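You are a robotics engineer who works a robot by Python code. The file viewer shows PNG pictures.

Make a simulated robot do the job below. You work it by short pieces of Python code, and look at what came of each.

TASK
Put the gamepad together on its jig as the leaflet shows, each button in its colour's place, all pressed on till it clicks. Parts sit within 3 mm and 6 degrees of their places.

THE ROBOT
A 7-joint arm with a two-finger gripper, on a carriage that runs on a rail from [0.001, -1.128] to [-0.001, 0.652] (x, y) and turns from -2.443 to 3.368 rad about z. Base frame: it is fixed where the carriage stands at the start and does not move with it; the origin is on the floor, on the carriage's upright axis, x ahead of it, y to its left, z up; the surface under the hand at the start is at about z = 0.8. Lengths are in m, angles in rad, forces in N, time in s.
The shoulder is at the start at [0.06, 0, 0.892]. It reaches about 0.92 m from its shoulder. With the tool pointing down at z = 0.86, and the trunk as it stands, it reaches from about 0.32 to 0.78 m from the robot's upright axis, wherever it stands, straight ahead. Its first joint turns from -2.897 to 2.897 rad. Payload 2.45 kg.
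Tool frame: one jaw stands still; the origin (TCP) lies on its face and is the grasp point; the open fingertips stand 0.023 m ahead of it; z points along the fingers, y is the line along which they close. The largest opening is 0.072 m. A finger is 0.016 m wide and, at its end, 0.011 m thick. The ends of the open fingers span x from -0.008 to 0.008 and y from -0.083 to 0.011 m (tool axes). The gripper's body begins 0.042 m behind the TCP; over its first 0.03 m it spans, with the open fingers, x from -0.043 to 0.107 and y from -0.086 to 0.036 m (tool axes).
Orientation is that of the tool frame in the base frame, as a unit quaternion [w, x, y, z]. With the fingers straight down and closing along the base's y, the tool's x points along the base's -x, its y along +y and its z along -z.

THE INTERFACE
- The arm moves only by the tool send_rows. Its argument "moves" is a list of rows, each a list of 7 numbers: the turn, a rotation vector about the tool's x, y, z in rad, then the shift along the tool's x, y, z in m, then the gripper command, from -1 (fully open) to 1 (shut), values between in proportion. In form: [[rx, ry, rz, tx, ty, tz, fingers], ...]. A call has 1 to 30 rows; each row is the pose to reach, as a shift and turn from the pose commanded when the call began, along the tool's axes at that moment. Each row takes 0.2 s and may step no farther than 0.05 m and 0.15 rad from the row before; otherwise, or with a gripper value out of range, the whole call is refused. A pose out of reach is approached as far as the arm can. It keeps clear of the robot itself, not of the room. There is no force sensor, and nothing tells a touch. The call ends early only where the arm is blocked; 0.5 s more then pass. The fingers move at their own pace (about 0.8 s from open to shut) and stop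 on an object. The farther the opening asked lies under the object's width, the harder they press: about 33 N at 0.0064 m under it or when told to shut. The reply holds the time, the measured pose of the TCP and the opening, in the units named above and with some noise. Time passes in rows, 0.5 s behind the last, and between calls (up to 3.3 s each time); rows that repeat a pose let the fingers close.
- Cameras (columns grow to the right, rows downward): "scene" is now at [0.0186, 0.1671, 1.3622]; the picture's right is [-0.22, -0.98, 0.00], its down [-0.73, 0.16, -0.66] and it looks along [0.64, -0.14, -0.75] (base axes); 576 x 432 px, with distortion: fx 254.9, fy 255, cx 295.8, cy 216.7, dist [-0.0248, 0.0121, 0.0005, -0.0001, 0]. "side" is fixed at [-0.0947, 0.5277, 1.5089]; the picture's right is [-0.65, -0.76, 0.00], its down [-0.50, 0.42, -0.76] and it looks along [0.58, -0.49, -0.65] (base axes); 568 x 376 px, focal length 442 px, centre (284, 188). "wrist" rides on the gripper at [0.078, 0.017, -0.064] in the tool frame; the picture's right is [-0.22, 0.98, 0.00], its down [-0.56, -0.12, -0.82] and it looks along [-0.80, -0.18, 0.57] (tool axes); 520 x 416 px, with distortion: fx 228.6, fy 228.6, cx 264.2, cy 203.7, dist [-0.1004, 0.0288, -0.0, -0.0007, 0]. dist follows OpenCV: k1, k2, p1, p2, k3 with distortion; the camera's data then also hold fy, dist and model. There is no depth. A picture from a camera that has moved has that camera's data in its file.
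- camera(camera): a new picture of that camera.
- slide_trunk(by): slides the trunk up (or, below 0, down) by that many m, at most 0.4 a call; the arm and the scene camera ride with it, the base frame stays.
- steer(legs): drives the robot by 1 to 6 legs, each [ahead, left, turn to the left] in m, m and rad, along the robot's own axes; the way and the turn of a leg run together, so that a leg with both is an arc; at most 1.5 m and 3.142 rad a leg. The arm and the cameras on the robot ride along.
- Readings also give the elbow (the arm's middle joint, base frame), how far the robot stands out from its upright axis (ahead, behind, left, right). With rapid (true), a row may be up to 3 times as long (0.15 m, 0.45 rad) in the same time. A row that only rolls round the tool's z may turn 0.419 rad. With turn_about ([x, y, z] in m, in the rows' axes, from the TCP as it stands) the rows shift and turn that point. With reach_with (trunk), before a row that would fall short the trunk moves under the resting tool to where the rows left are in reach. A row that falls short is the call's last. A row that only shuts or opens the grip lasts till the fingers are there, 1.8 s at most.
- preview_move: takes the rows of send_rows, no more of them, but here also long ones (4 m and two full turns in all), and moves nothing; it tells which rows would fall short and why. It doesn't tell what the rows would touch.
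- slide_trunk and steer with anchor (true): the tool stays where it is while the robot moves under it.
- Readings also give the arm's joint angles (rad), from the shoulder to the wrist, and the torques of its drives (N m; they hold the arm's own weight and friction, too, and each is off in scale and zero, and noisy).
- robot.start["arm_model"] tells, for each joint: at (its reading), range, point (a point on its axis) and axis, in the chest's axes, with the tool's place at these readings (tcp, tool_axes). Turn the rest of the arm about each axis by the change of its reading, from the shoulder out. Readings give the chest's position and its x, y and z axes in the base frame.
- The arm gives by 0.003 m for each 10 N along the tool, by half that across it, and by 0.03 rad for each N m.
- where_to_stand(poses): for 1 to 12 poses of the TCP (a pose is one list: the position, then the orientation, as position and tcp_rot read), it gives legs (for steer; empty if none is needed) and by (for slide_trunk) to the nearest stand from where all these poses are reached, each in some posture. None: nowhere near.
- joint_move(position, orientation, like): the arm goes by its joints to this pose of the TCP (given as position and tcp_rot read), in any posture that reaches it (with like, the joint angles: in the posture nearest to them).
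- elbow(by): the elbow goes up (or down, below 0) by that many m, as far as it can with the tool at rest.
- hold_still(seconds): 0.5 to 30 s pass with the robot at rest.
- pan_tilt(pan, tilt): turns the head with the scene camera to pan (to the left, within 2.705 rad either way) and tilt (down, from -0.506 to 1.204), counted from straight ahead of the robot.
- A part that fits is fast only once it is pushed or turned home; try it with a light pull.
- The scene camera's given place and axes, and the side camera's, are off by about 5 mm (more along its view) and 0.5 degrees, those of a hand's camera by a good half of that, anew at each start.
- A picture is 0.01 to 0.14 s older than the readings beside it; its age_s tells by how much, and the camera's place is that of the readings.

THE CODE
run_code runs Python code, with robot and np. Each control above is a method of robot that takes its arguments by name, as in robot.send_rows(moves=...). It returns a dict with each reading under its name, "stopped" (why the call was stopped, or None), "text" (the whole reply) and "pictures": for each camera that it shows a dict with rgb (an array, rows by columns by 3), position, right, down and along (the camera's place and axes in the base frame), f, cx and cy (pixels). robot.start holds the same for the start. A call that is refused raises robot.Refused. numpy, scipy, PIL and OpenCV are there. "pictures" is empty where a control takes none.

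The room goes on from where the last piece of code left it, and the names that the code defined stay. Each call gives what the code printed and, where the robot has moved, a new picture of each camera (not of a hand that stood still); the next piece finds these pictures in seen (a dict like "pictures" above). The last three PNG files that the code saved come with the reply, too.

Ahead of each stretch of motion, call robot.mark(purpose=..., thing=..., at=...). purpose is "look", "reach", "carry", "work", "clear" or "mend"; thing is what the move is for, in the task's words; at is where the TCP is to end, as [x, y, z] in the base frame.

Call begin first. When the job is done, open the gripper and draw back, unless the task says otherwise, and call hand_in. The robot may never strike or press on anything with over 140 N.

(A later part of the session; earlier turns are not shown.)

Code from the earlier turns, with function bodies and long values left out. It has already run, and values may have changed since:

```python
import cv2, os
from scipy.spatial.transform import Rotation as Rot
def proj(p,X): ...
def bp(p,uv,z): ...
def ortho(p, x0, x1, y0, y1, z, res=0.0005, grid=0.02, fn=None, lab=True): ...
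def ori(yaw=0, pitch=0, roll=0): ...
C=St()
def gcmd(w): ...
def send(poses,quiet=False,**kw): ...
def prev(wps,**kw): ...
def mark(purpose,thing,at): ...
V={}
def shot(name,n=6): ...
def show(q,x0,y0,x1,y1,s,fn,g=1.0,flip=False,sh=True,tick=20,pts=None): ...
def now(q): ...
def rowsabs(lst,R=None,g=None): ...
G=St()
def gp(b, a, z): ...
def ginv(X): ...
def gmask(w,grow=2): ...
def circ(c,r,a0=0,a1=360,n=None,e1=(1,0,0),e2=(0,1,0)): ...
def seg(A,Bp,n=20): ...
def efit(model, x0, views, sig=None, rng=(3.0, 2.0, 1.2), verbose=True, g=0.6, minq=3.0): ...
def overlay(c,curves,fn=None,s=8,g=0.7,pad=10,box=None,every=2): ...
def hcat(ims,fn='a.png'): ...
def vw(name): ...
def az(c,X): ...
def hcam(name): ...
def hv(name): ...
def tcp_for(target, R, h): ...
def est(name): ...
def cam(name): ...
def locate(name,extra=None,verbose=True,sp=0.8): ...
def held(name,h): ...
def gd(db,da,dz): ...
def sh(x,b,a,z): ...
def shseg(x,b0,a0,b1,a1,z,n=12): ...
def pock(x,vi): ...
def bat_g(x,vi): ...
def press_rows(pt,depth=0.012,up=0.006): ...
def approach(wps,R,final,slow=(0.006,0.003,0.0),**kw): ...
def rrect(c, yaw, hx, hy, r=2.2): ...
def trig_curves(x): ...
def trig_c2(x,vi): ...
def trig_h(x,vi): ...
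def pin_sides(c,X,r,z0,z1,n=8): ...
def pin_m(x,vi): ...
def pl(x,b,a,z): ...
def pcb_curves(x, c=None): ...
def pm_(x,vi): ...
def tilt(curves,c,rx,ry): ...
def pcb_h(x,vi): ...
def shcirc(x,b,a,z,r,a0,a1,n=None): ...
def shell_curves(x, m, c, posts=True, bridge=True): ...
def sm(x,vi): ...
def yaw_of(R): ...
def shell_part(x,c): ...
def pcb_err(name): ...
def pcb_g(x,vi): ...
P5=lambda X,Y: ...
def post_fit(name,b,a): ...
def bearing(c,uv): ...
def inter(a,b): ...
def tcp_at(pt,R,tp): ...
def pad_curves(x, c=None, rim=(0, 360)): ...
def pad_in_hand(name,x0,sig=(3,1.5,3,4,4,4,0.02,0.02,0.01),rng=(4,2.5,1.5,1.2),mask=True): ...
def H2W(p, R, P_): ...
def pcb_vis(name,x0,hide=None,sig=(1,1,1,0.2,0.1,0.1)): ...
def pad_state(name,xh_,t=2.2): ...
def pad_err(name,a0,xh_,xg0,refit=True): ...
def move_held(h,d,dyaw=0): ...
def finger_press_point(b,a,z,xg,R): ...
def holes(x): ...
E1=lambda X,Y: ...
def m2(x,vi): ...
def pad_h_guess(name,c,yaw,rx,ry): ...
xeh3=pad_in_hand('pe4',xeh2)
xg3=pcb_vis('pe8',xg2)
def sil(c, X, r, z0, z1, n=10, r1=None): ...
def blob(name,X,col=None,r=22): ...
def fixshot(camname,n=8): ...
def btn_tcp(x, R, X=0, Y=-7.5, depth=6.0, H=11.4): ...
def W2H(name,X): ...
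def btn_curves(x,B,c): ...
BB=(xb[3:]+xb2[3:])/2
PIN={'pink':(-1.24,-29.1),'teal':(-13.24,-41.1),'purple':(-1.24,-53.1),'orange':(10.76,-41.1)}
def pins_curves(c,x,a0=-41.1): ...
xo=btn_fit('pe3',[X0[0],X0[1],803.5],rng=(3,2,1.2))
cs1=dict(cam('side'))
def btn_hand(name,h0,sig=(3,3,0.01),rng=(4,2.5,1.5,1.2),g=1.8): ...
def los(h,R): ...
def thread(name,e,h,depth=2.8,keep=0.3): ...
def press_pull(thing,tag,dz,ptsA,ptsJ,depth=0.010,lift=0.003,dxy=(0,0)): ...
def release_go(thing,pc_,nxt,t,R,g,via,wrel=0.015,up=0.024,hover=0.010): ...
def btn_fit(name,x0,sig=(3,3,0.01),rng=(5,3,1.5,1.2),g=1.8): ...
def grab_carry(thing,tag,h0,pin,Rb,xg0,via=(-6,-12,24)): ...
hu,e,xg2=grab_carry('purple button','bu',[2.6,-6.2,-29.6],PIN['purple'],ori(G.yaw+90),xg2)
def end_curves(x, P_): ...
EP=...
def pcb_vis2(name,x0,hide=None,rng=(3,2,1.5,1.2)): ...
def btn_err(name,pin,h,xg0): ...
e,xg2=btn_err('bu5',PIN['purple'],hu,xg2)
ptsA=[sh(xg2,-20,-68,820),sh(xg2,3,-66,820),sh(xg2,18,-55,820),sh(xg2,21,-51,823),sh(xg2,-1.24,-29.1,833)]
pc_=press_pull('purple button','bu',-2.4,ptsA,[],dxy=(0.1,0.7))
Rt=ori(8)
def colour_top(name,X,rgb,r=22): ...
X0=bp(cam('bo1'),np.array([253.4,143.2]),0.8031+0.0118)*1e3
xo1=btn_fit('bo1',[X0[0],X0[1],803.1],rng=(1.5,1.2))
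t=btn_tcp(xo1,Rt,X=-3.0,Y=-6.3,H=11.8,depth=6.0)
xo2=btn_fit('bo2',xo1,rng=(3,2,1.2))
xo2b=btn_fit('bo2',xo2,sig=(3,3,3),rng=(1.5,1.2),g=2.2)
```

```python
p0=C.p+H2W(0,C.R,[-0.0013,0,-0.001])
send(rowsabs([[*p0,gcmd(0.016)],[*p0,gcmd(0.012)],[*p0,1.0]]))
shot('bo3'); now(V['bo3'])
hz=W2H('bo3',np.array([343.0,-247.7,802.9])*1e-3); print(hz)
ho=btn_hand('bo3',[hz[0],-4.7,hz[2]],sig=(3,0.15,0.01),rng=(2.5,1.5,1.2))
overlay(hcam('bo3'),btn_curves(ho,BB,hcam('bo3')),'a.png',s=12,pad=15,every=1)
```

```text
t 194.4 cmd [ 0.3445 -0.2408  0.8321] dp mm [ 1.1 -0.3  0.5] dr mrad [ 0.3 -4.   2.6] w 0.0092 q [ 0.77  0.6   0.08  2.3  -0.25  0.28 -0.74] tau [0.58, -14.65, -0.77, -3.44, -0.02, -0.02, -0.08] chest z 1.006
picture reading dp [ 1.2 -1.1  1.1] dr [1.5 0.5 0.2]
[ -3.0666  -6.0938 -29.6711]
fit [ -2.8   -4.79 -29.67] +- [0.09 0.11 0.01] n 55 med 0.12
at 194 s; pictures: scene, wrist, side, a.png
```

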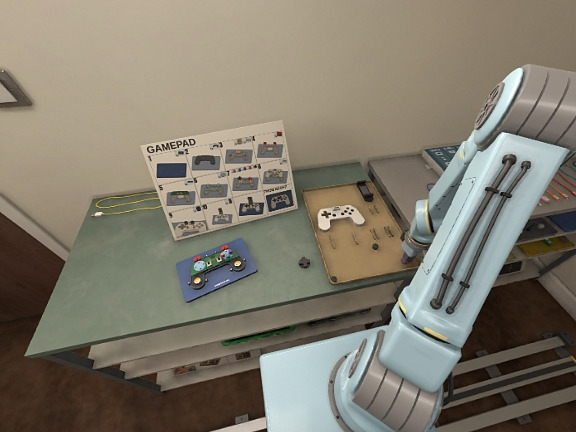

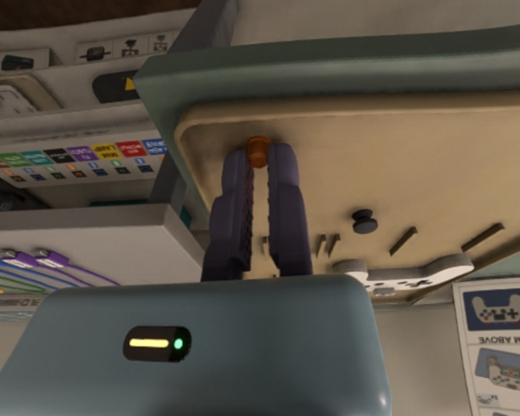

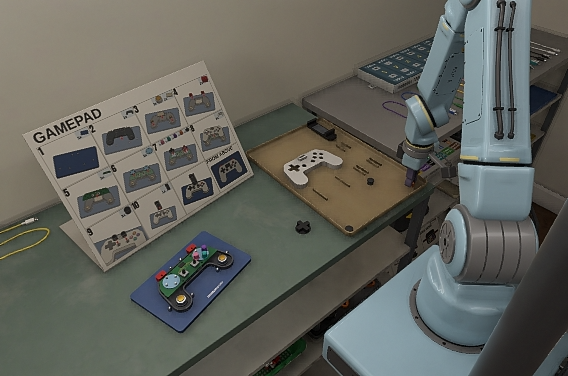

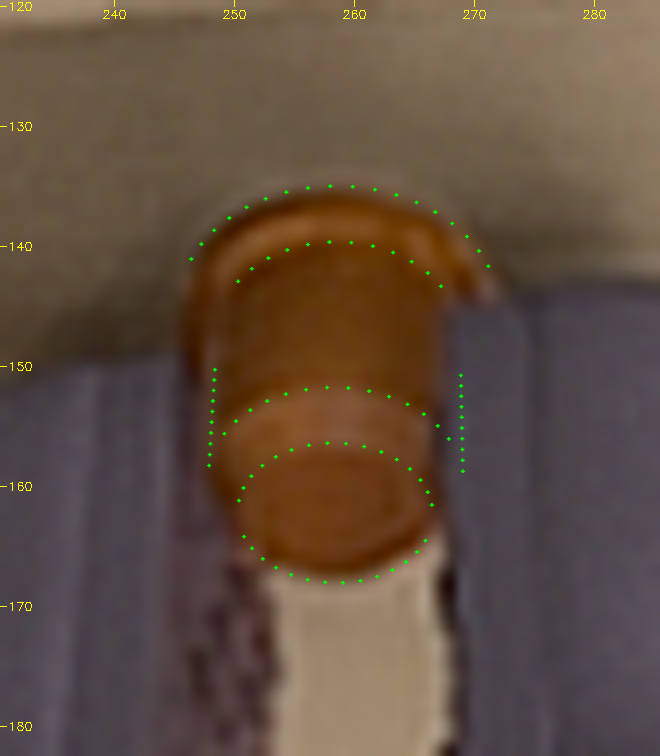

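```python
Rb=ori(G.yaw); xg2=np.array([-0.1,-0.5,-0.1,819.9,0,0])
tgt=tcp_for(sh(xg2,*PIN['orange'],826.85),Rb,ho)-los(ho,Rb)*0.003-gd(0.3,0.4,0.2)
mark('carry','orange button',tcp_for(sh(xg2,*PIN['orange'],822.5),Rb,ho))
send(approach([(C.p+[0.003,0.003,0.04],None,None),(tgt+gd(0,-12,24),Rb,None)],Rb,tgt,slow=(0.004,0.0)))
shot('bo4')
h2=btn_hand('bo4',ho,sig=(3,0.15,0.01),rng=(2,1.5,1.2))
locate('bo4',sp=1.2)
hide=proj(hcam('bo4'),np.vstack(btn_curves(ho,BB,hcam('bo4'))+[circ(sh(xg2,-1.24,-41.1,0)*0,0.001)][:0]))
def btn_hide(name,x,which):
    c=cam(name); m=np.zeros((416,520),np.uint8)
    for k in which:
        X=sh(x,*PIN[k],822.2); uv=proj(c,np.vstack([circ(X,0.007),circ(X+[0,0,0.012],0.0052)])); cv2.fillConvexPoly(m,cv2.convexHull(np.round(uv).astype(np.int32)),1)
    return m
def pcb_vis3(name,x0,hide=None,which=(),rng=(3,2,1.5,1.2),ends=False):
    m=gmask(V[name]['w'],1).astype(np.uint8)|btn_hide(name,x0,which)
    if hide is not None: cv2.fillConvexPoly(m,cv2.convexHull(np.round(hide).astype(np.int32)),1)
    m=cv2.dilate(m,np.ones((3,3)))
    return efit(lambda x,vi:pcb_g(x,vi)+(end_curves(x,EP)[:4] if ends else []),x0,[(cam(name),m>0)],sig=(1,1,1,0.05,0.01,0.01),rng=rng,g=1.0)
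xg2=pcb_vis3('bo4',xg2,hide,('pink','teal','purple'),ends=True)
e=ginv(held('bo4',ho))-ginv(sh(xg2,*PIN['orange'],826.85)); lg=ginv(gp(0,0,0)+los(ho,C.R)*1e-3); print(e,e+lg*e[2])
overlay(cam('bo4'),pcb_g(xg2,0)+end_curves(xg2,EP)[:4],'a.png',s=5,pad=10,every=1)
```

```text
t 198.1 cmd [0.4842 0.2831 0.8593] dp mm [ 0.5  0.1 -0.5] dr mrad [-2.3  1.7 -0.6] w 0.0086 q [-0.57  0.72  0.03  1.82 -0.22  0.7   0.17] tau [1.04, -18.63, -0.99, -5.62, -0.01, 0.04, -0.03] chest z 1.006
fit [ -2.72  -4.84 -29.67] +- [0.1  0.12 0.01] n 39 med 0.21
fit [-0.01  1.04 -0.58  0.29 -0.09 -0.12] +- [0.27 0.25 0.17 1.64 1.8  1.52] n 60 med 0.06
bo4 tcp in G [ 11.34 -35.73 858.69] err to cmd [ 0.75  0.84 -0.63] rot [-2.3  1.5 -0.9]
fit [  0.1   -0.81   0.06 819.9    0.    -0.  ] +- [0.05 0.07 0.06 0.05 0.01 0.01] n 133 med 0.18
[-2.4241  1.3198  2.1839] [-0.6012  0.8474  0.    ]
at 198 s; pictures: scene, wrist, side, a.png
```

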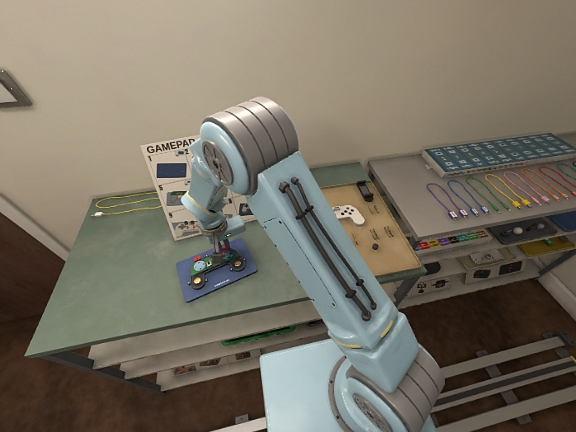

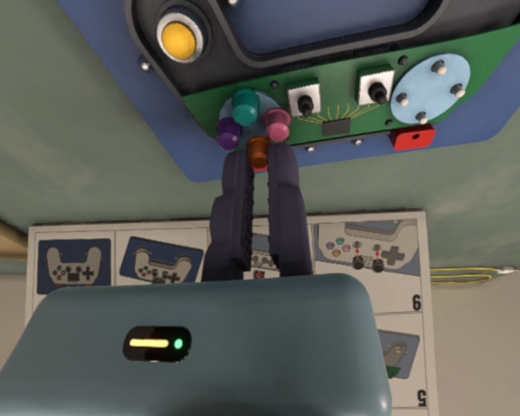

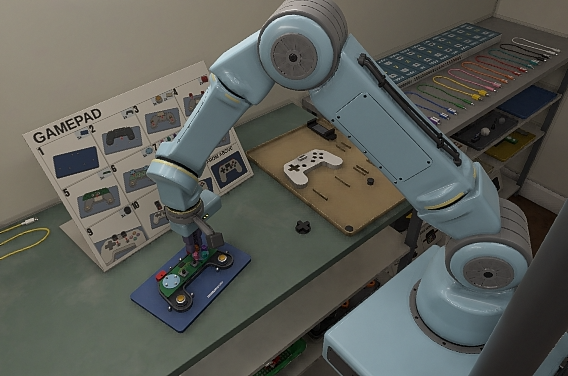

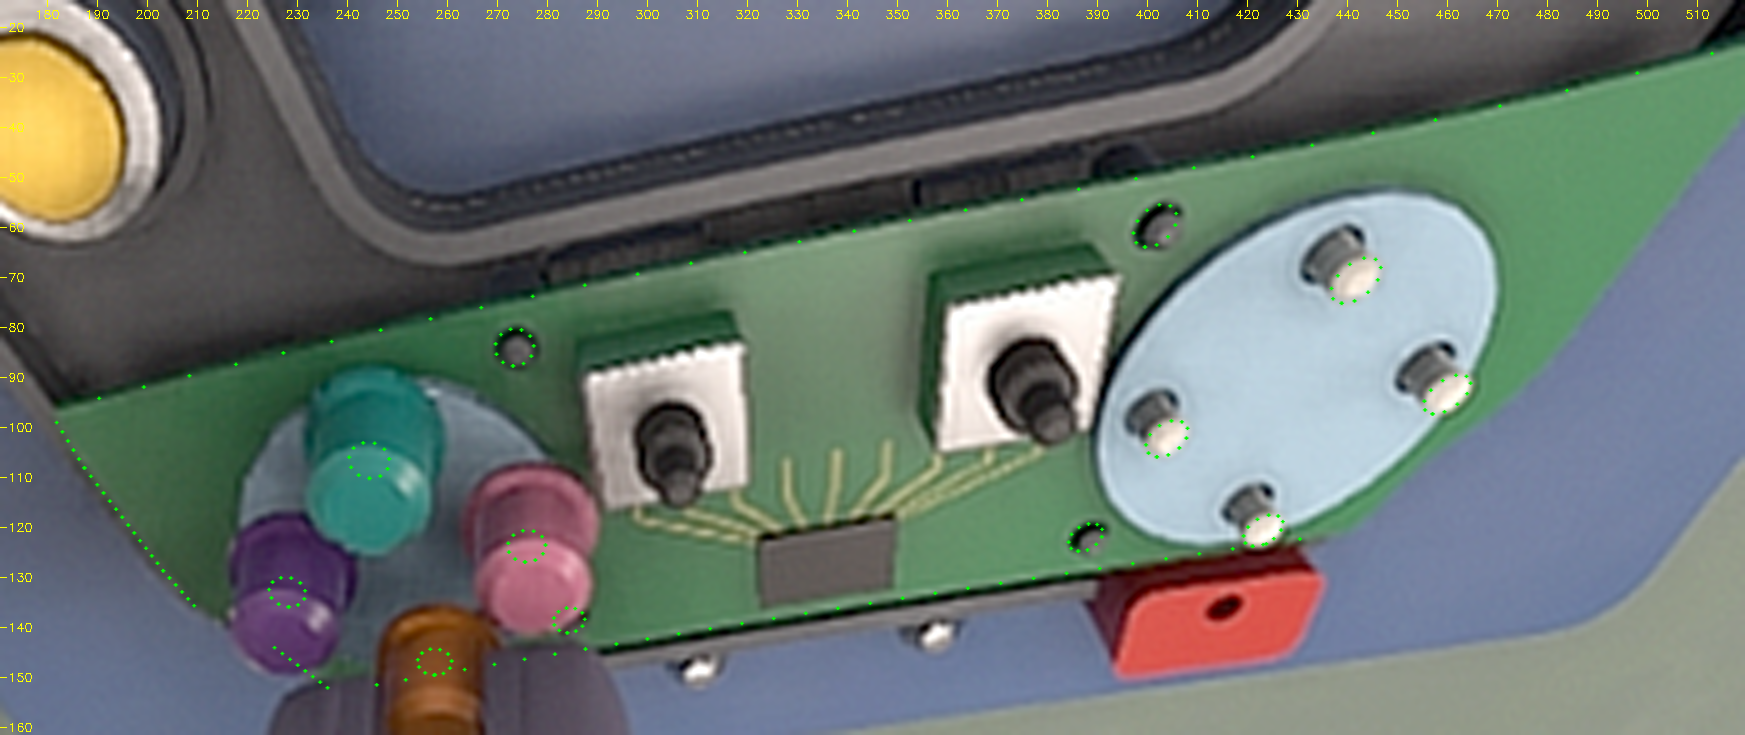

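```python
thread('bo4',e,ho,keep=0.5)
shot('bo5'); locate('bo5',sp=1.2)
h5=btn_hand('bo5',ho,sig=(3,0.15,0.01),rng=(2,1.5,1.2))
xg2=pcb_vis3('bo5',xg2,hide,('pink','teal','purple'),ends=True)
e=ginv(held('bo5',ho))-ginv(sh(xg2,*PIN['orange'],826.85)); print(e)
for k in('pink','teal','purple'):
    x_=btn_fit('bo4',sh(xg2,*PIN[k],822.2)*1e3,sig=(0.01,0.01,2),rng=(2,1.2)); print(k,'underside z',x_[2])
hcat([show(V[k],205,85,305,200,5,None,0.6) for k in('bo4','bo5')],'a.png')
```

```text
t 199.3 cmd [0.487  0.2828 0.8537] dp mm [0.4 0.  0.1] dr mrad [-2.3  1.7 -0.6] w 0.0086 q [-0.56  0.73  0.03  1.81 -0.22  0.7   0.17] tau [1.08, -18.19, -0.69, -5.55, 0.03, -0.04, -0.14] chest z 1.006
fit [ 0.46  0.74 -0.16  0.41 -0.38 -0.62] +- [0.29 0.25 0.2  1.62 1.77 1.5 ] n 55 med 0.07
bo5 tcp in G [ 14.19 -36.98 853.54] err to cmd [ 0.98  0.7  -0.18] rot [-2.   1.3 -1.1]
fit [ -2.71  -4.84 -29.67] +- [0.09 0.12 0.01] n 46 med 0.14
fit [  0.09  -0.74   0.01 819.9    0.    -0.  ] +- [0.04 0.06 0.06 0.05 0.01 0.01] n 136 med 0.18
[ 0.4724  0.0251 -2.9677]
fit [471.1  286.49 823.09] +- [0.01 0.01 0.09] n 72 med 0.24
pink underside z 823.0905733529898
fit [462.76 271.71 823.16] +- [0.01 0.01 0.12] n 71 med 0.41
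teal underside z 823.1616043521644
fit [477.54 263.37 822.99] +- [0.01 0.01 0.13] n 64 med 0.30
purple underside z 822.992100327681
at 199 s; pictures: scene, wrist, side, a.png
```

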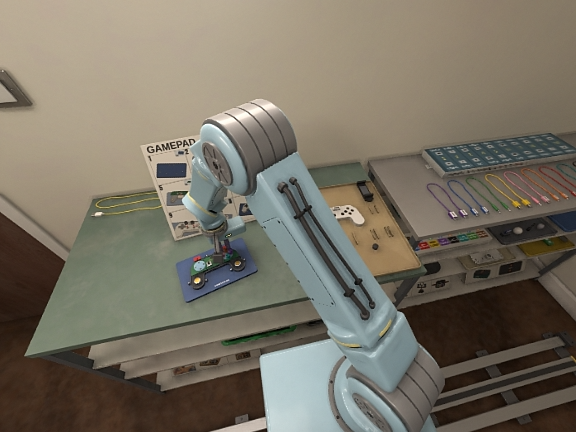

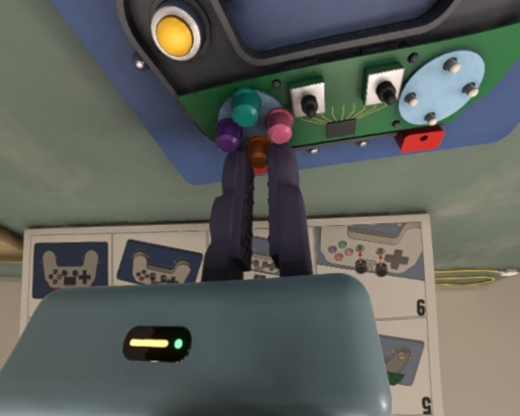

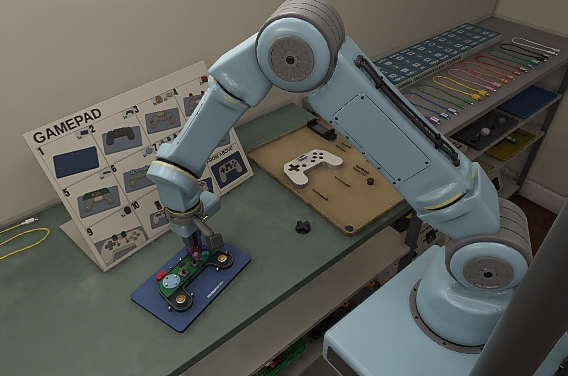

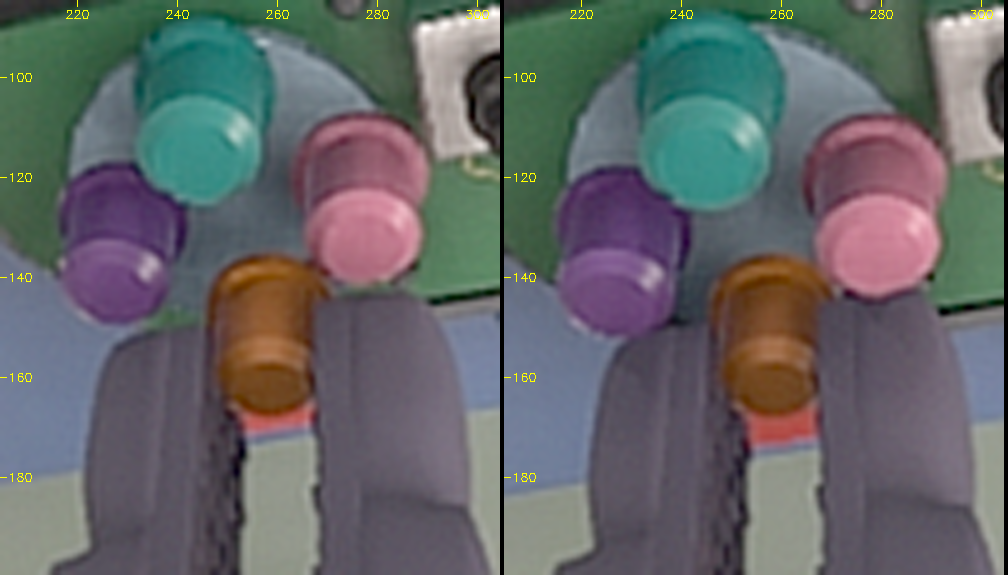

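```python
ptsA=[sh(xg2,-13.24,-41.1,834.5),sh(xg2,-1.24,-29.1,834.5),sh(xg2,-1.24,-53.1,834.5),sh(xg2,-10,-15,830),sh(xg2,13,0,821)]
pc_=press_pull('orange button','bo',-1.8,ptsA,[],dxy=(-0.3,0.1))
print(ginv(held('boP',ho)))
for k in('pink','orange'):
    x_=btn_fit('boP',sh(xg2,*PIN[k],822.9)*1e3,sig=(0.01,0.01,2),rng=(2,1.2)); print(k,'underside z',x_[2])
ims=[]
for n in('pc2','pc1','mB1','bp1','bp2','bu1','bo1'):
    c=cam(n); uv=proj(c,np.array([0.408,0.052,0.805])); print(n,uv)
hcat([show(V['pc2'],305,228,370,285,7,None,0.6,flip=True),show(V['mB1'],200,222,265,279,7,None,0.6,flip=True),show(V['bp1'],0,80,60,150,6,None,0.6,flip=True)],'a.png')
```

```text
t 200.2 cmd [0.4867 0.2828 0.8419] dp mm [0.9 0.9 9.5] dr mrad [ 0.3 -2.  -0.6] w 0.0086 q [-0.56  0.74  0.03  1.81 -0.22  0.68  0.17] tau [1.24, -8.97, -1.8, -1.55, -0.12, -0.16, -0.05] chest z 1.0078
fit [ 0.55  0.08  0.78  0.05 -0.2  -0.14] +- [0.36 0.26 0.26 1.62 1.77 1.51] n 53 med 0.05
boP tcp in G [ 14.28 -36.85 851.71] err to cmd [1.37 0.73 9.79] rot [-0.7 -2.9 -0.9]
t 201.1 cmd [0.4867 0.2828 0.8549] dp mm [ 0.5 -0.   0.2] dr mrad [-2.3  1.7 -4.6] w 0.0086 q [-0.56  0.73  0.03  1.82 -0.22  0.7   0.17] tau [0.0, -18.73, -1.51, -6.29, -0.12, 0.12, -0.11] chest z 1.0065
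fit [ 0.3   0.29 -0.32  0.09 -0.3  -0.38] +- [0.3  0.24 0.21 1.61 1.78 1.5 ] n 55 med 0.07
boL tcp in G [ 13.56 -37.19 854.4 ] err to cmd [ 0.65  0.39 -0.52] rot [-2.7  1.3 -1.7]
hand rose [-0.6  -0.52  2.69]
part point [243. 120.] moved [ 1.25 -0.67] if left behind [ 1.78 -2.63]
part point [278. 138.] moved [ 0.16 -0.58] if left behind [ 0.86 -2.8 ]
part point [225. 148.] moved [ 0.45 -0.33] if left behind [ 1.99 -2.91]
part point [309. 108.] moved [ 0.32 -1.46] if left behind [ 0.14 -2.23]
part point [341. 133.] moved [-5.77  0.11] if left behind [-0.4  -2.15]
[ 11.5498 -41.6801 822.0359]
fit [471.1  286.49 823.04] +- [0.01 0.01 0.11] n 61 med 0.36
pink underside z 823.0434960810858
fit [485.88 278.15 822.85] +- [0.01 0.01 0.1 ] n 42 med 0.12
orange underside z 822.8479991188148
pc2 [336.3079 252.1205]
pc1 [331.2589 237.8372]
mB1 [230.9395 248.3839]
bp1 [-35.6013 103.7679]
bp2 [-48.4304 115.5343]
bu1 [305.9683 264.0594]
bo1 [715.6009 179.0544]
at 201 s; pictures: scene, wrist, side, a.png
```

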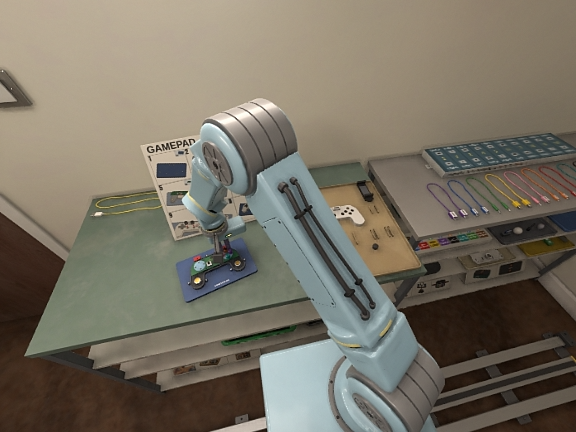

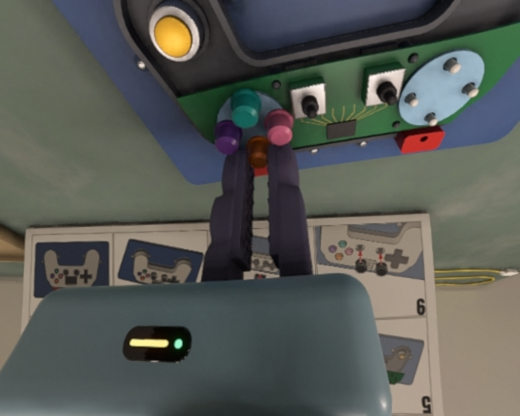

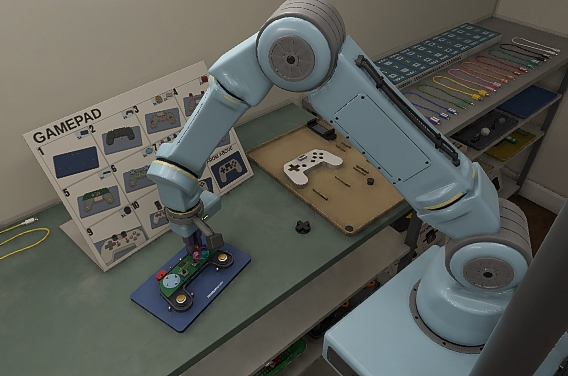

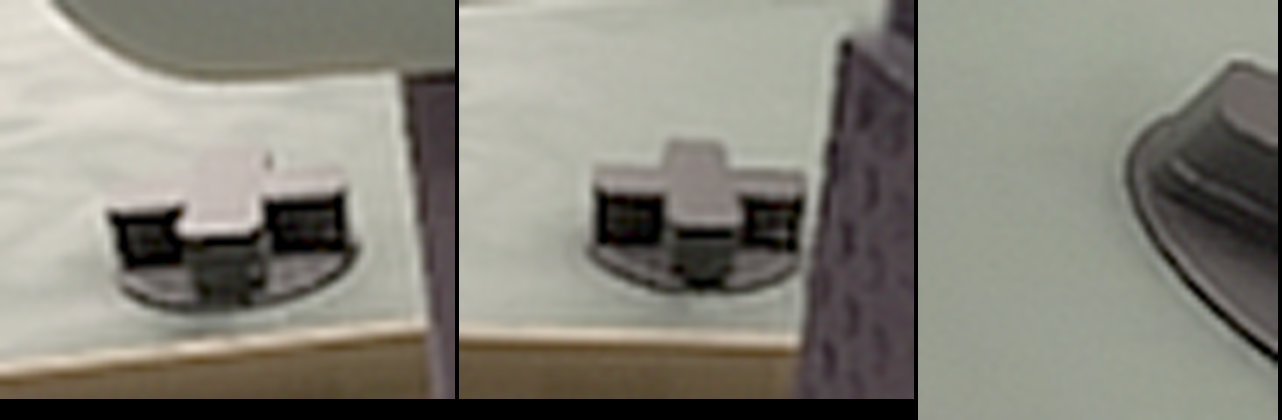

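```python
def cross_curves(x,D,c=None,base=True):
    # x: centre of the underside (mm), yaw; D: half length, half width, top height, base radius, base thickness
    L,w,H,rb,tb=D[:5]; R=Rot.from_euler('z',x[3],degrees=True).as_matrix(); o=np.array(x[:3],float); cs=[]
    for k in range(4):
        Rk=R@Rot.from_euler('z',90*k,degrees=True).as_matrix(); P_=lambda u,v,z:(o+Rk@np.array([u,v,z]))*1e-3
        cs+=[seg(P_(L,-w+1.6,H),P_(L,w-1.6,H),7),seg(P_(w+1.3,w,H),P_(L-1.6,w,H),7),seg(P_(w+1.3,-w,H),P_(L-1.6,-w,H),7)]
    if base and c is not None:
        an=az(c,o*1e-3); cs.append(circ(o*1e-3,rb*1e-3,an-75,an+75,36))
    return cs
hcat([ortho(cam(n),0.38,0.44,0.02,0.085,0.811,res=0.00015,grid=0.01) for n in('pc2','mB1')]+[ortho(cs1,0.38,0.44,0.02,0.085,0.811,res=0.00015,grid=0.01)],'a.png')
vs=['pc2','pc1','mB1']
xd=efit(lambda x,vi:cross_curves(x[:4],x[4:],cam(vs[vi])),[408,52,799.4,0,16.5,5.3,11.5,17.5,1.5],[vw(n) for n in vs],sig=[3,3,0.3,5,1,1,1,1,0.1],rng=(3,2,1.5,1.2),g=1.5)
hcat([overlay(cam(n),cross_curves(xd[:4],xd[4:],cam(n)),None,s=10,pad=6,every=1) for n in vs],'b.png')
```

```text
fit [408.58  51.82 799.31  -1.88  16.61   5.17  11.09  17.5    1.5 ] +- [0.08 0.52 0.24 0.49 0.13 0.09 0.2  0.28 0.1 ] n 331 med 0.19
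at 201 s; pictures: a.png, b.png
```

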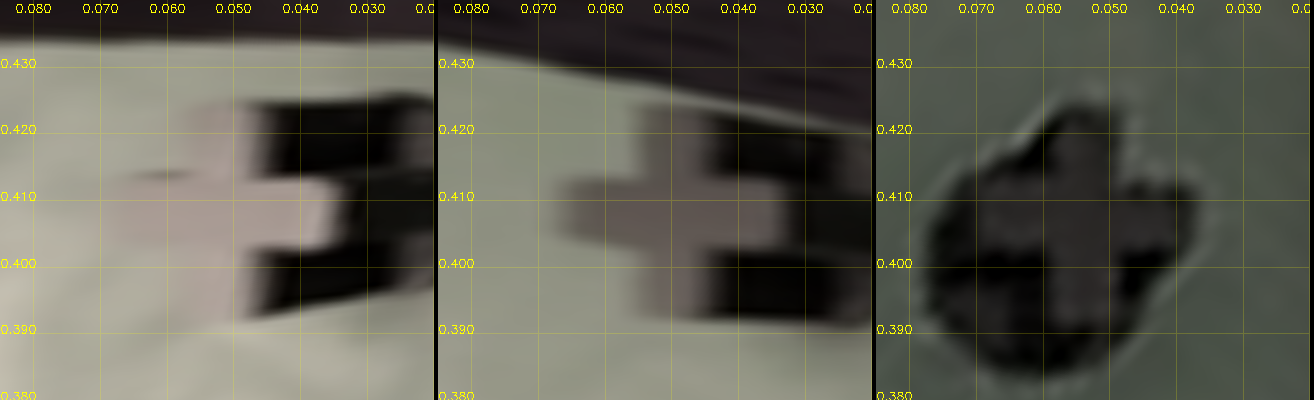

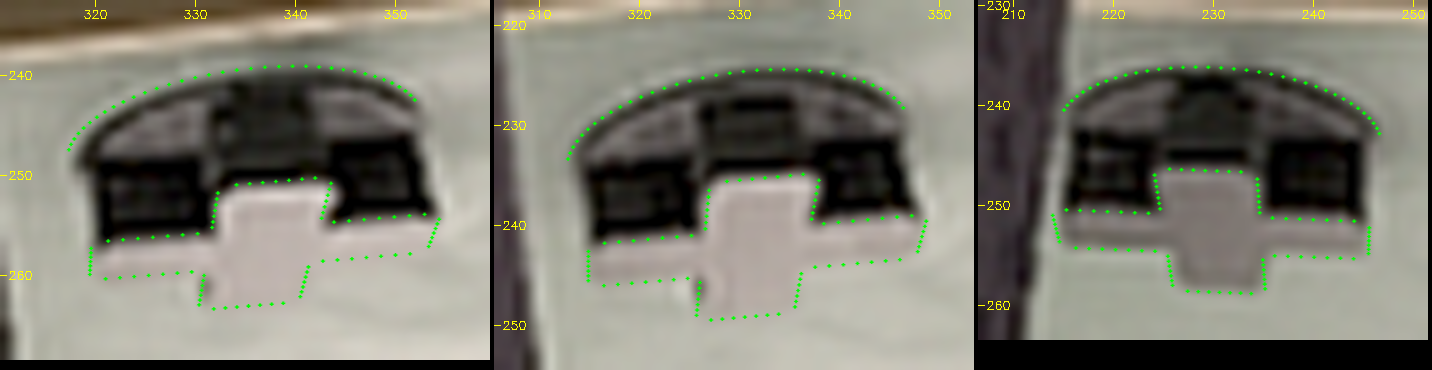

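```python
DD=np.array([16.55,5.15,11.1,17.5,1.5])
Rt=ori(90+xd[3]); t=tcp_for(np.array([xd[0],xd[1],799.4+11.1])*1e-3,Rt,[0,-19.5,-24.2+6.5])
release_go('orange button',pc_,'D-pad',t,Rt,gcmd(0.042),[0.008,0.035,0.042],hover=0.011)
shot('dp1'); now(V['dp1'])
c=cam('dp1')
xd1=efit(lambda x,vi:cross_curves(x[:4],x[4:],c),[*xd[:2],799.4,xd[3],*DD],[vw('dp1')],sig=[3,3,0.01,3,.3,.3,.3,.3,0.1],rng=(4,2.5,1.5,1.2),g=1.5,minq=1.0)
print(W2H('dp1',xd1[:3]*1e-3))
overlay(c,cross_curves(xd1[:4],xd1[4:],c),'a.png',s=10,pad=12,every=1)
```

```text
t 204.8 cmd [0.3891 0.0525 0.8392] dp mm [ 2.   0.8 -0.1] dr mrad [4.3 1.3 1.7] w 0.0415 q [ 0.03  0.55  0.22  2.43 -0.64  0.23 -0.86] tau [-0.21, -13.97, -0.23, -2.8, -0.06, -0.04, 0.01] chest z 1.0067
picture reading dp [ 0.9  0.9 -0.2] dr [2.3 1.7 1.1]
fit [408.25  53.69 799.4   -0.93  16.54   5.04  11.13  17.65   1.5 ] +- [0.09 0.17 0.01 0.29 0.09 0.06 0.19 0.14 0.1 ] n 110 med 0.08
[  1.2449 -18.5011 -39.6841]
at 205 s; pictures: scene, wrist, side, a.png
```

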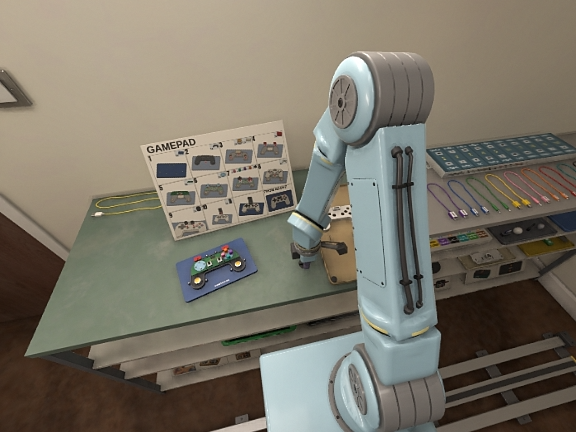

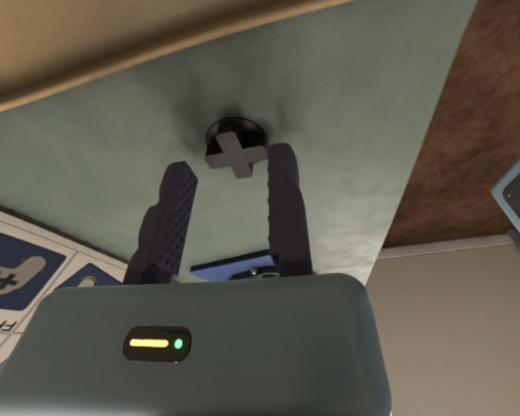

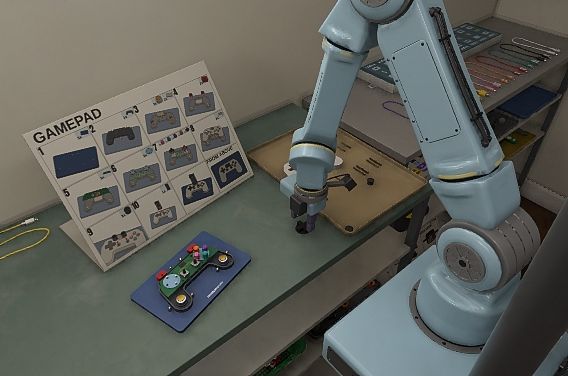

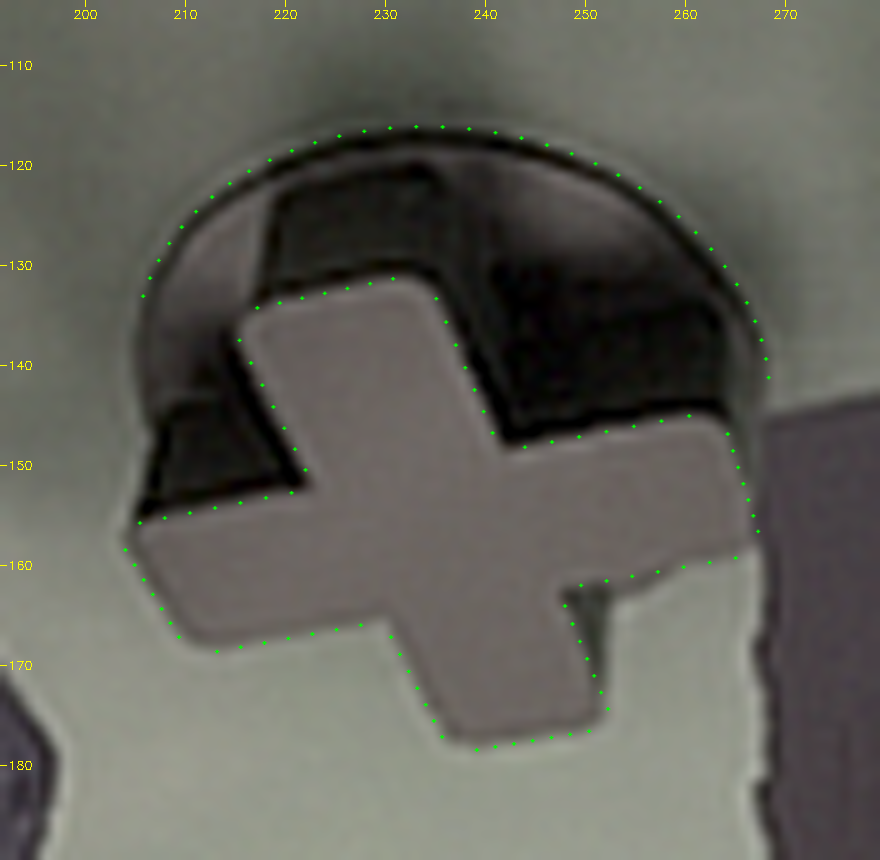

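```python
DD=np.array([16.5,5.02,11.1,17.6,1.5])
Rt=ori(90+xd1[3]); t=tcp_for(np.array([xd1[0],xd1[1],799.4+11.1])*1e-3,Rt,[0,-18.3,-24.2+6.5])
send(rowsabs([t+[0,0,0.005],t+[0,0,0.001],t,[*t,gcmd(0.036)],[*t,gcmd(0.024)],[*t,gcmd(0.024)]],R=Rt))
shot('dp2'); now(V['dp2'])
hz=W2H('dp2',np.array([xd1[0],xd1[1],799.4])*1e-3); print(hz)
def dp_hand(name,h0,sig=(2,1,0.5,2,1,1),rng=(3,2,1.5,1.2)):
    c=hcam(name); return efit(lambda x,vi:tilt(cross_curves(x[:4],DD,c),x[:3],x[4],x[5]),h0,[hv(name)],sig=sig,rng=rng,g=1.5,minq=1.0)
hd=dp_hand('dp2',[hz[0],-16.3,hz[2],0,0,0])
overlay(hcam('dp2'),tilt(cross_curves(hd[:4],DD,hcam('dp2')),hd[:3],hd[4],hd[5]),'a.png',s=10,pad=12,every=1)
```

```text
t 206.8 cmd [0.3899 0.054  0.8282] dp mm [ 0.6 -0.1  0.5] dr mrad [ 4.2 -1.4  2.1] w 0.0319 q [-0.01  0.58  0.18  2.43 -0.66  0.19 -0.84] tau [0.64, -13.66, -0.21, -2.5, -0.01, -0.07, -0.09] chest z 1.0067
picture reading dp [ 0.8 -0.5 -0.2] dr [ 2.6 -0.8  2.3]
[  0.071  -17.8908 -28.8161]
fit [ -0.77 -16.41 -28.77   0.12   0.1    0.12] +- [0.26 0.16 0.26 0.35 0.52 0.37] n 92 med 0.08
at 207 s; pictures: scene, wrist, side, a.png
```

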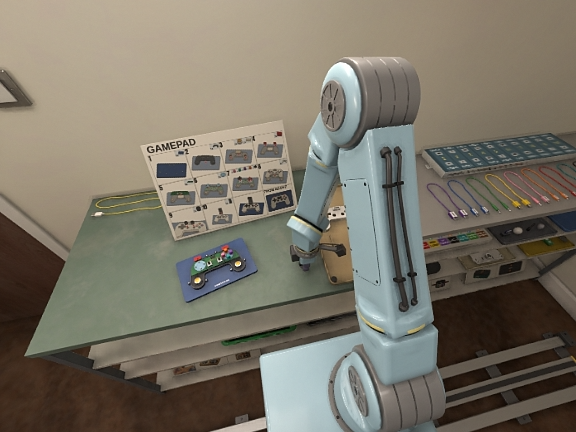

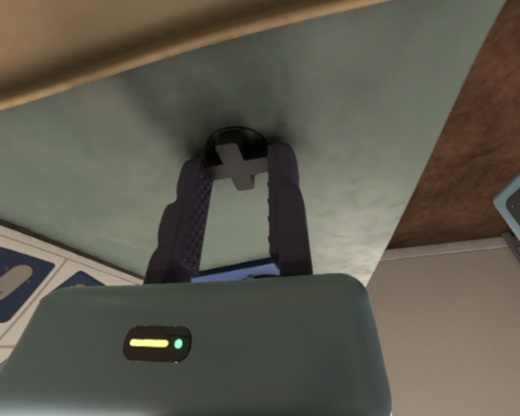

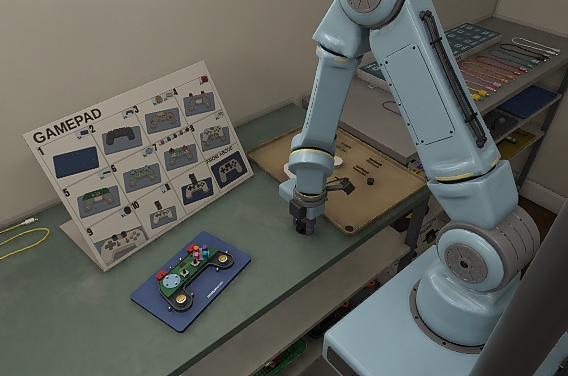

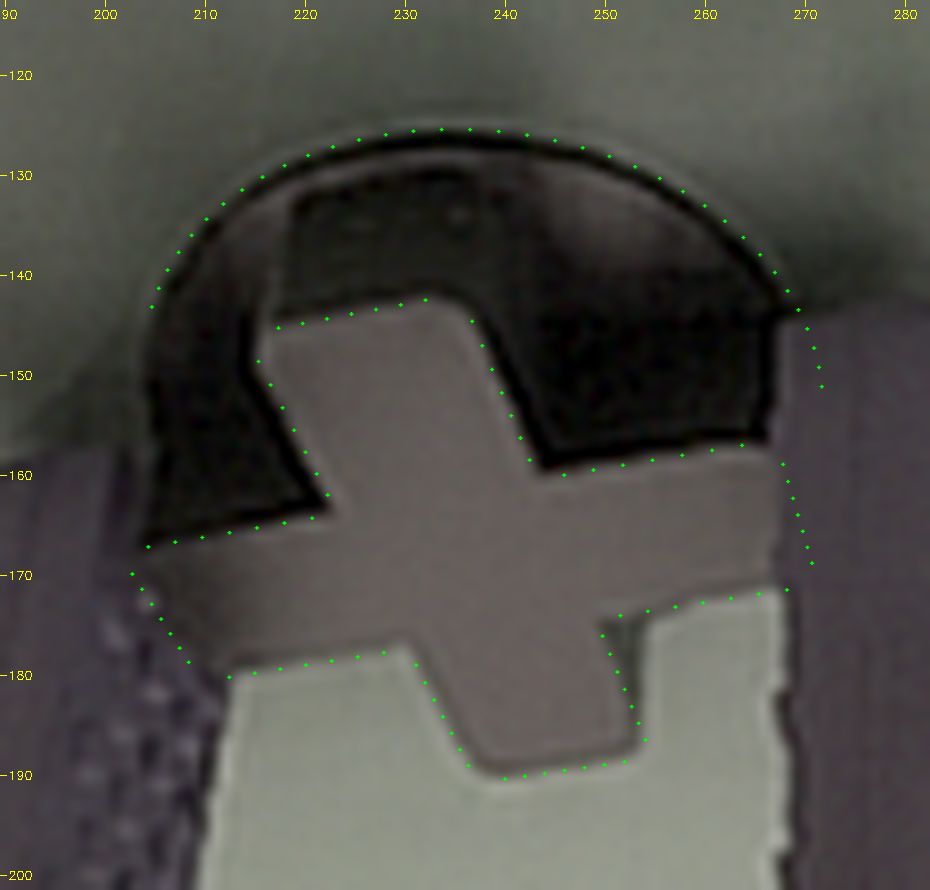

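```python
xg2=np.array([0.0,-0.7,0.0,819.9,0,0]); DP=(-1.24,41.1)
Rb=ori(G.yaw+90+xg2[2]-hd[3]); h=hd[:3]
tgt=tcp_for(sh(xg2,*DP,826.85),Rb,h)-los(h,Rb)*0.003-gd(0.3,0.4,0.2)
mark('carry','D-pad',tcp_for(sh(xg2,*DP,822.8),Rb,h))
send(approach([(C.p+[0.003,0.006,0.045],None,None),(tgt+gd(-4,-4,26),Rb,None)],Rb,tgt,slow=(0.004,0.0)))
shot('dp3'); locate('dp3',sp=1.2)
hd2=dp_hand('dp3',hd,sig=(1,1,0.1,1,1,1),rng=(2,1.5,1.2))
ALLB=('pink','teal','purple','orange')
hide=proj(hcam('dp3'),np.vstack(cross_curves(hd2[:4],DD,hcam('dp3'))+[circ(hd2[:3]*1e-3,0.018)]))
def dp_err(name,hd_,x0):
    x=pcb_vis3(name,x0,hide,ALLB,ends=True)
    e=ginv(held(name,hd_[:3]))-ginv(sh(x,*DP,826.85)); lg=ginv(gp(0,0,0)+los(hd_[:3],C.R)*1e-3)
    ey=yaw_of(est(name)[1])+hd_[3]-90-G.yaw-x[2]; print('err',np.round(e,2),'at tips',np.round(e+lg*e[2],2),'yaw',round(ey,2)); return e,ey,x
e,ey,xg2=dp_err('dp3',hd2,xg2)
overlay(cam('dp3'),pcb_g(xg2,0),'a.png',s=5,box=(150,0,350,210),every=1)
```

```text
t 209.4 cmd [0.4357 0.3473 0.8584] dp mm [-0.7 -1.2  0.2] dr mrad [-0.8 -4.4 -2.7] w 0.0319 q [-0.45  0.76  0.42  1.82 -0.69  0.76 -0.87] tau [0.54, -18.15, 2.5, -6.0, -0.05, -0.04, -0.14] chest z 1.0067
fit [ 0.06  0.15 -0.33  0.18 -0.43 -0.31] +- [0.2  0.35 0.12 1.72 1.75 1.45] n 68 med 0.07
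dp3 tcp in G [-19.21  37.97 858.15] err to cmd [-0.21 -0.24 -0.27] rot [-0.3 -4.1 -1.9]
fit [ -0.77 -16.41 -28.78   0.12   0.17   0.09] +- [0.14 0.12 0.1  0.34 0.53 0.39] n 81 med 0.09
fit [ -0.6   -1.31  -0.42 819.91   0.    -0.  ] +- [0.06 0.1  0.15 0.05 0.01 0.01] n 59 med 0.31
err [-1.15 -2.7   2.58] at tips [-0.24 -0.47  0.  ] yaw 0.3
at 209 s; pictures: scene, wrist, side, a.png
```

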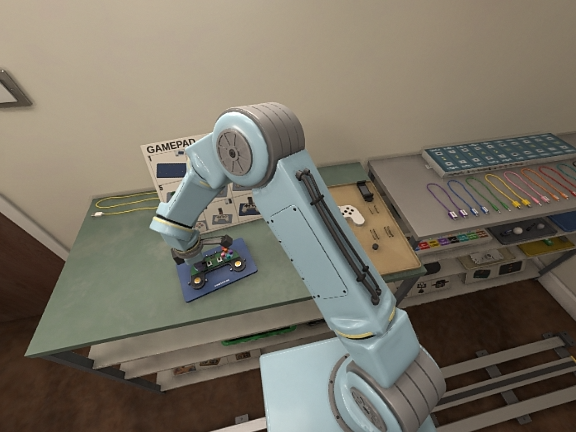

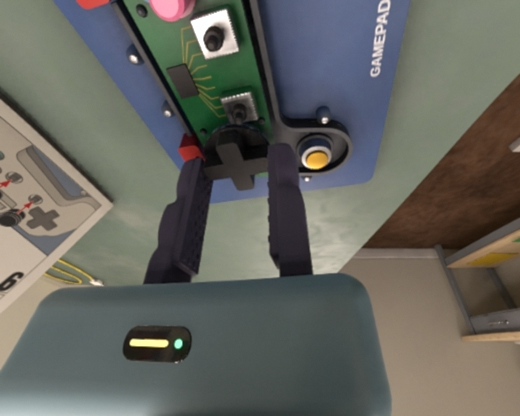

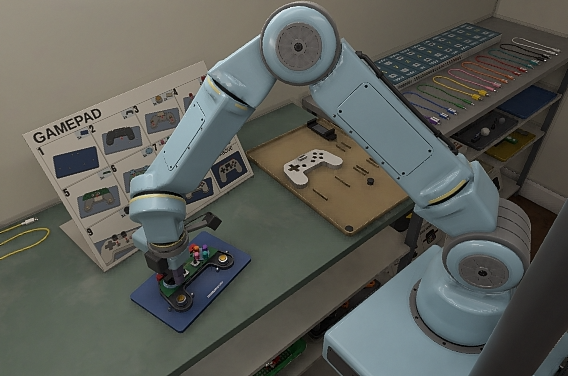

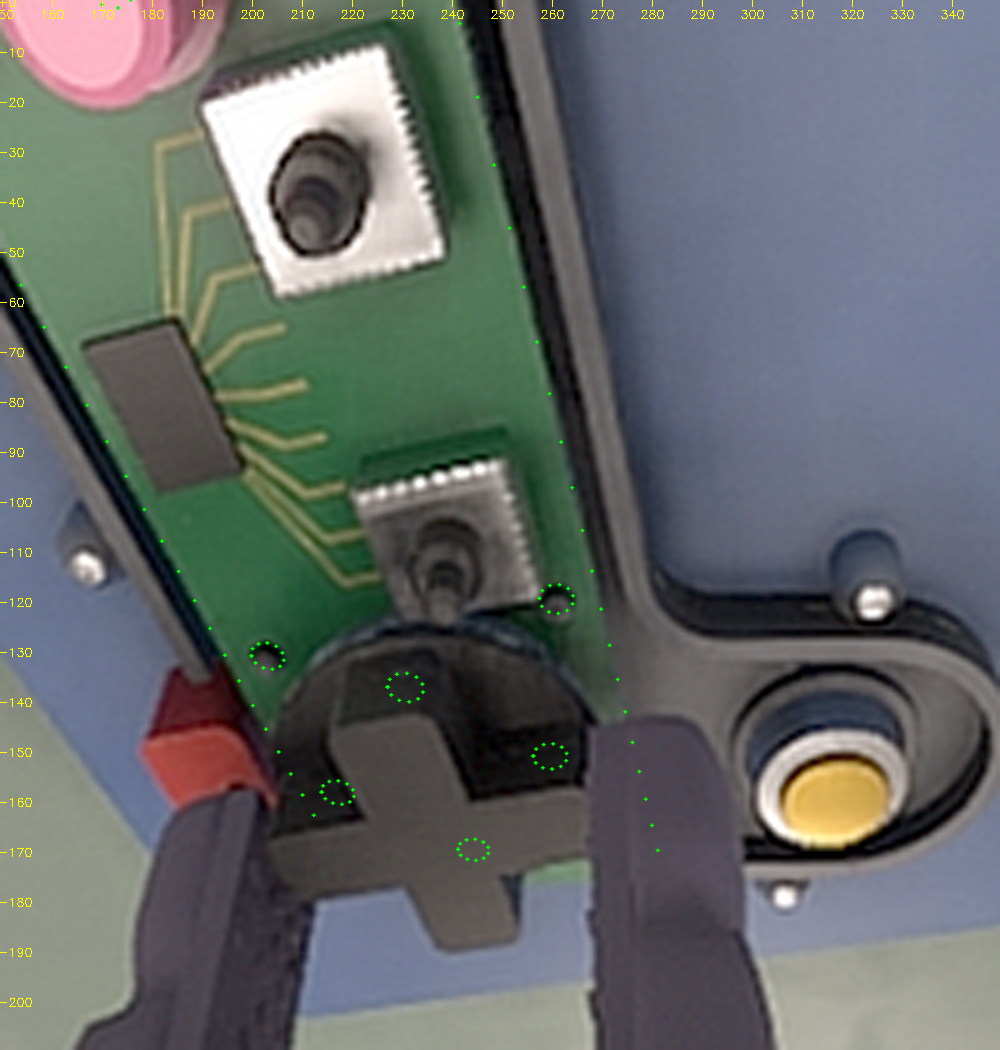

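```python
PV={}
for n,wh in(('pe8',()),('pe7',()),('bo4',ALLB),('bo5',ALLB),('pe4',()),('bt_4',ALLB)):
    locate(n,sp=1.2,verbose=False)
    hd_=None
    if n=='pe4': hd_=proj(hcam(n),np.vstack([pad_curves(xeh3)[0],pad_curves(xeh3)[0]-[0,0,0.003]]))
    PV[n]=pcb_vis3(n,{'pe8':xg3,'pe7':xg3,'bo4':[0.1,-0.8,0.06,819.9,0,0],'bo5':[0.1,-0.8,0,819.9,0,0],'pe4':[-0.29,0.64,0.08,819.9,0,0],'bt_4':[-0.35,0.18,0.58,819.9,0,0]}[n],hd_,wh)
def shrect(x,b0,b1,a0,a1,z,n=10,m=0.8):
    L=lambda A,B:np.array([sh(x,b,a,z) for b,a in np.linspace(A,B,n)])
    return [L((b0,a0+m),(b0,a1-m)),L((b1,a0+m),(b1,a1-m)),L((b0+m,a0),(b1-m,a0)),L((b0+m,a1),(b1-m,a1))]
def mod_curves(x,M):
    # M: module centre b, a, half size, top z, chip b0,b1, half a, z
    cs=[]
    for s in(1,-1): cs+=shrect(x,M[0]-M[2],M[0]+M[2],s*M[1]-M[2],s*M[1]+M[2],M[3])
    return cs+shrect(x,M[4],M[5],-M[6],M[6],M[7])
vs=['pe8','pe7','bo4','bo5','pe4']
MOD=efit(lambda M,vi:mod_curves(PV[vs[vi]],M),[-10.2,15,6.5,826.3,9,17,7,821],[vw(n) for n in vs],sig=[1]*8,rng=(3,2,1.5,1.2),g=1.5,minq=1.5)
hcat([overlay(cam(n),mod_curves(PV[n],MOD),None,s=6,pad=8,every=1) for n in('bo4','pe4')],'a.png')
m=gmask(V['dp3']['w'],1).astype(np.uint8); cv2.fillConvexPoly(m,cv2.convexHull(np.round(hide).astype(np.int32)),1); m=cv2.dilate(m,np.ones((5,5)))
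xm=efit(lambda x,vi:mod_curves(x,MOD)+pcb_g(x,vi)[:2],xg2,[(cam('dp3'),m>0)],sig=(1,1,1,0.05,0.01,0.01),rng=(3,2,1.5,1.2),g=1.5,minq=1.5)
overlay(cam('dp3'),mod_curves(xm,MOD)+pcb_g(xm,0),'b.png',s=6,box=(150,0,300,150),every=1)
print([len(k) for k in pcb_g(xm,0)])
```

```text
fit [  0.16   0.39   0.2  819.76   0.02  -0.04] +- [0.05 0.06 0.06 0.05 0.01 0.01] n 161 med 0.18
fit [  0.11   0.35   0.14 819.76   0.02  -0.04] +- [0.05 0.06 0.06 0.05 0.01 0.01] n 158 med 0.18
fit [  0.1   -0.87   0.07 819.91   0.    -0.  ] +- [0.05 0.07 0.06 0.05 0.01 0.01] n 117 med 0.15
fit [  0.1   -0.8    0.03 819.9    0.    -0.  ] +- [0.04 0.07 0.06 0.05 0.01 0.01] n 115 med 0.11
fit [ -0.21   0.65   0.03 819.91   0.    -0.  ] +- [0.05 0.06 0.08 0.05 0.01 0.01] n 91 med 0.34
fit [ -0.32   0.22   0.58 819.9    0.     0.  ] +- [0.08 0.12 0.1  0.05 0.01 0.01] n 107 med 0.14
fit [-10.34  15.04   6.62 826.82   6.45  17.83   7.22 820.58] +- [0.06 0.03 0.02 0.08 0.13 0.15 0.04 0.14] n 543 med 0.23
fit [ -0.5   -1.14  -0.55 819.91   0.    -0.  ] +- [0.05 0.04 0.15 0.05 0.01 0.01] n 107 med 0.21
[12, 12, 12, 12, 12, 12, 12, 12, 12, 12, 12, 12, 30, 30]
at 209 s; pictures: a.png, b.png
```

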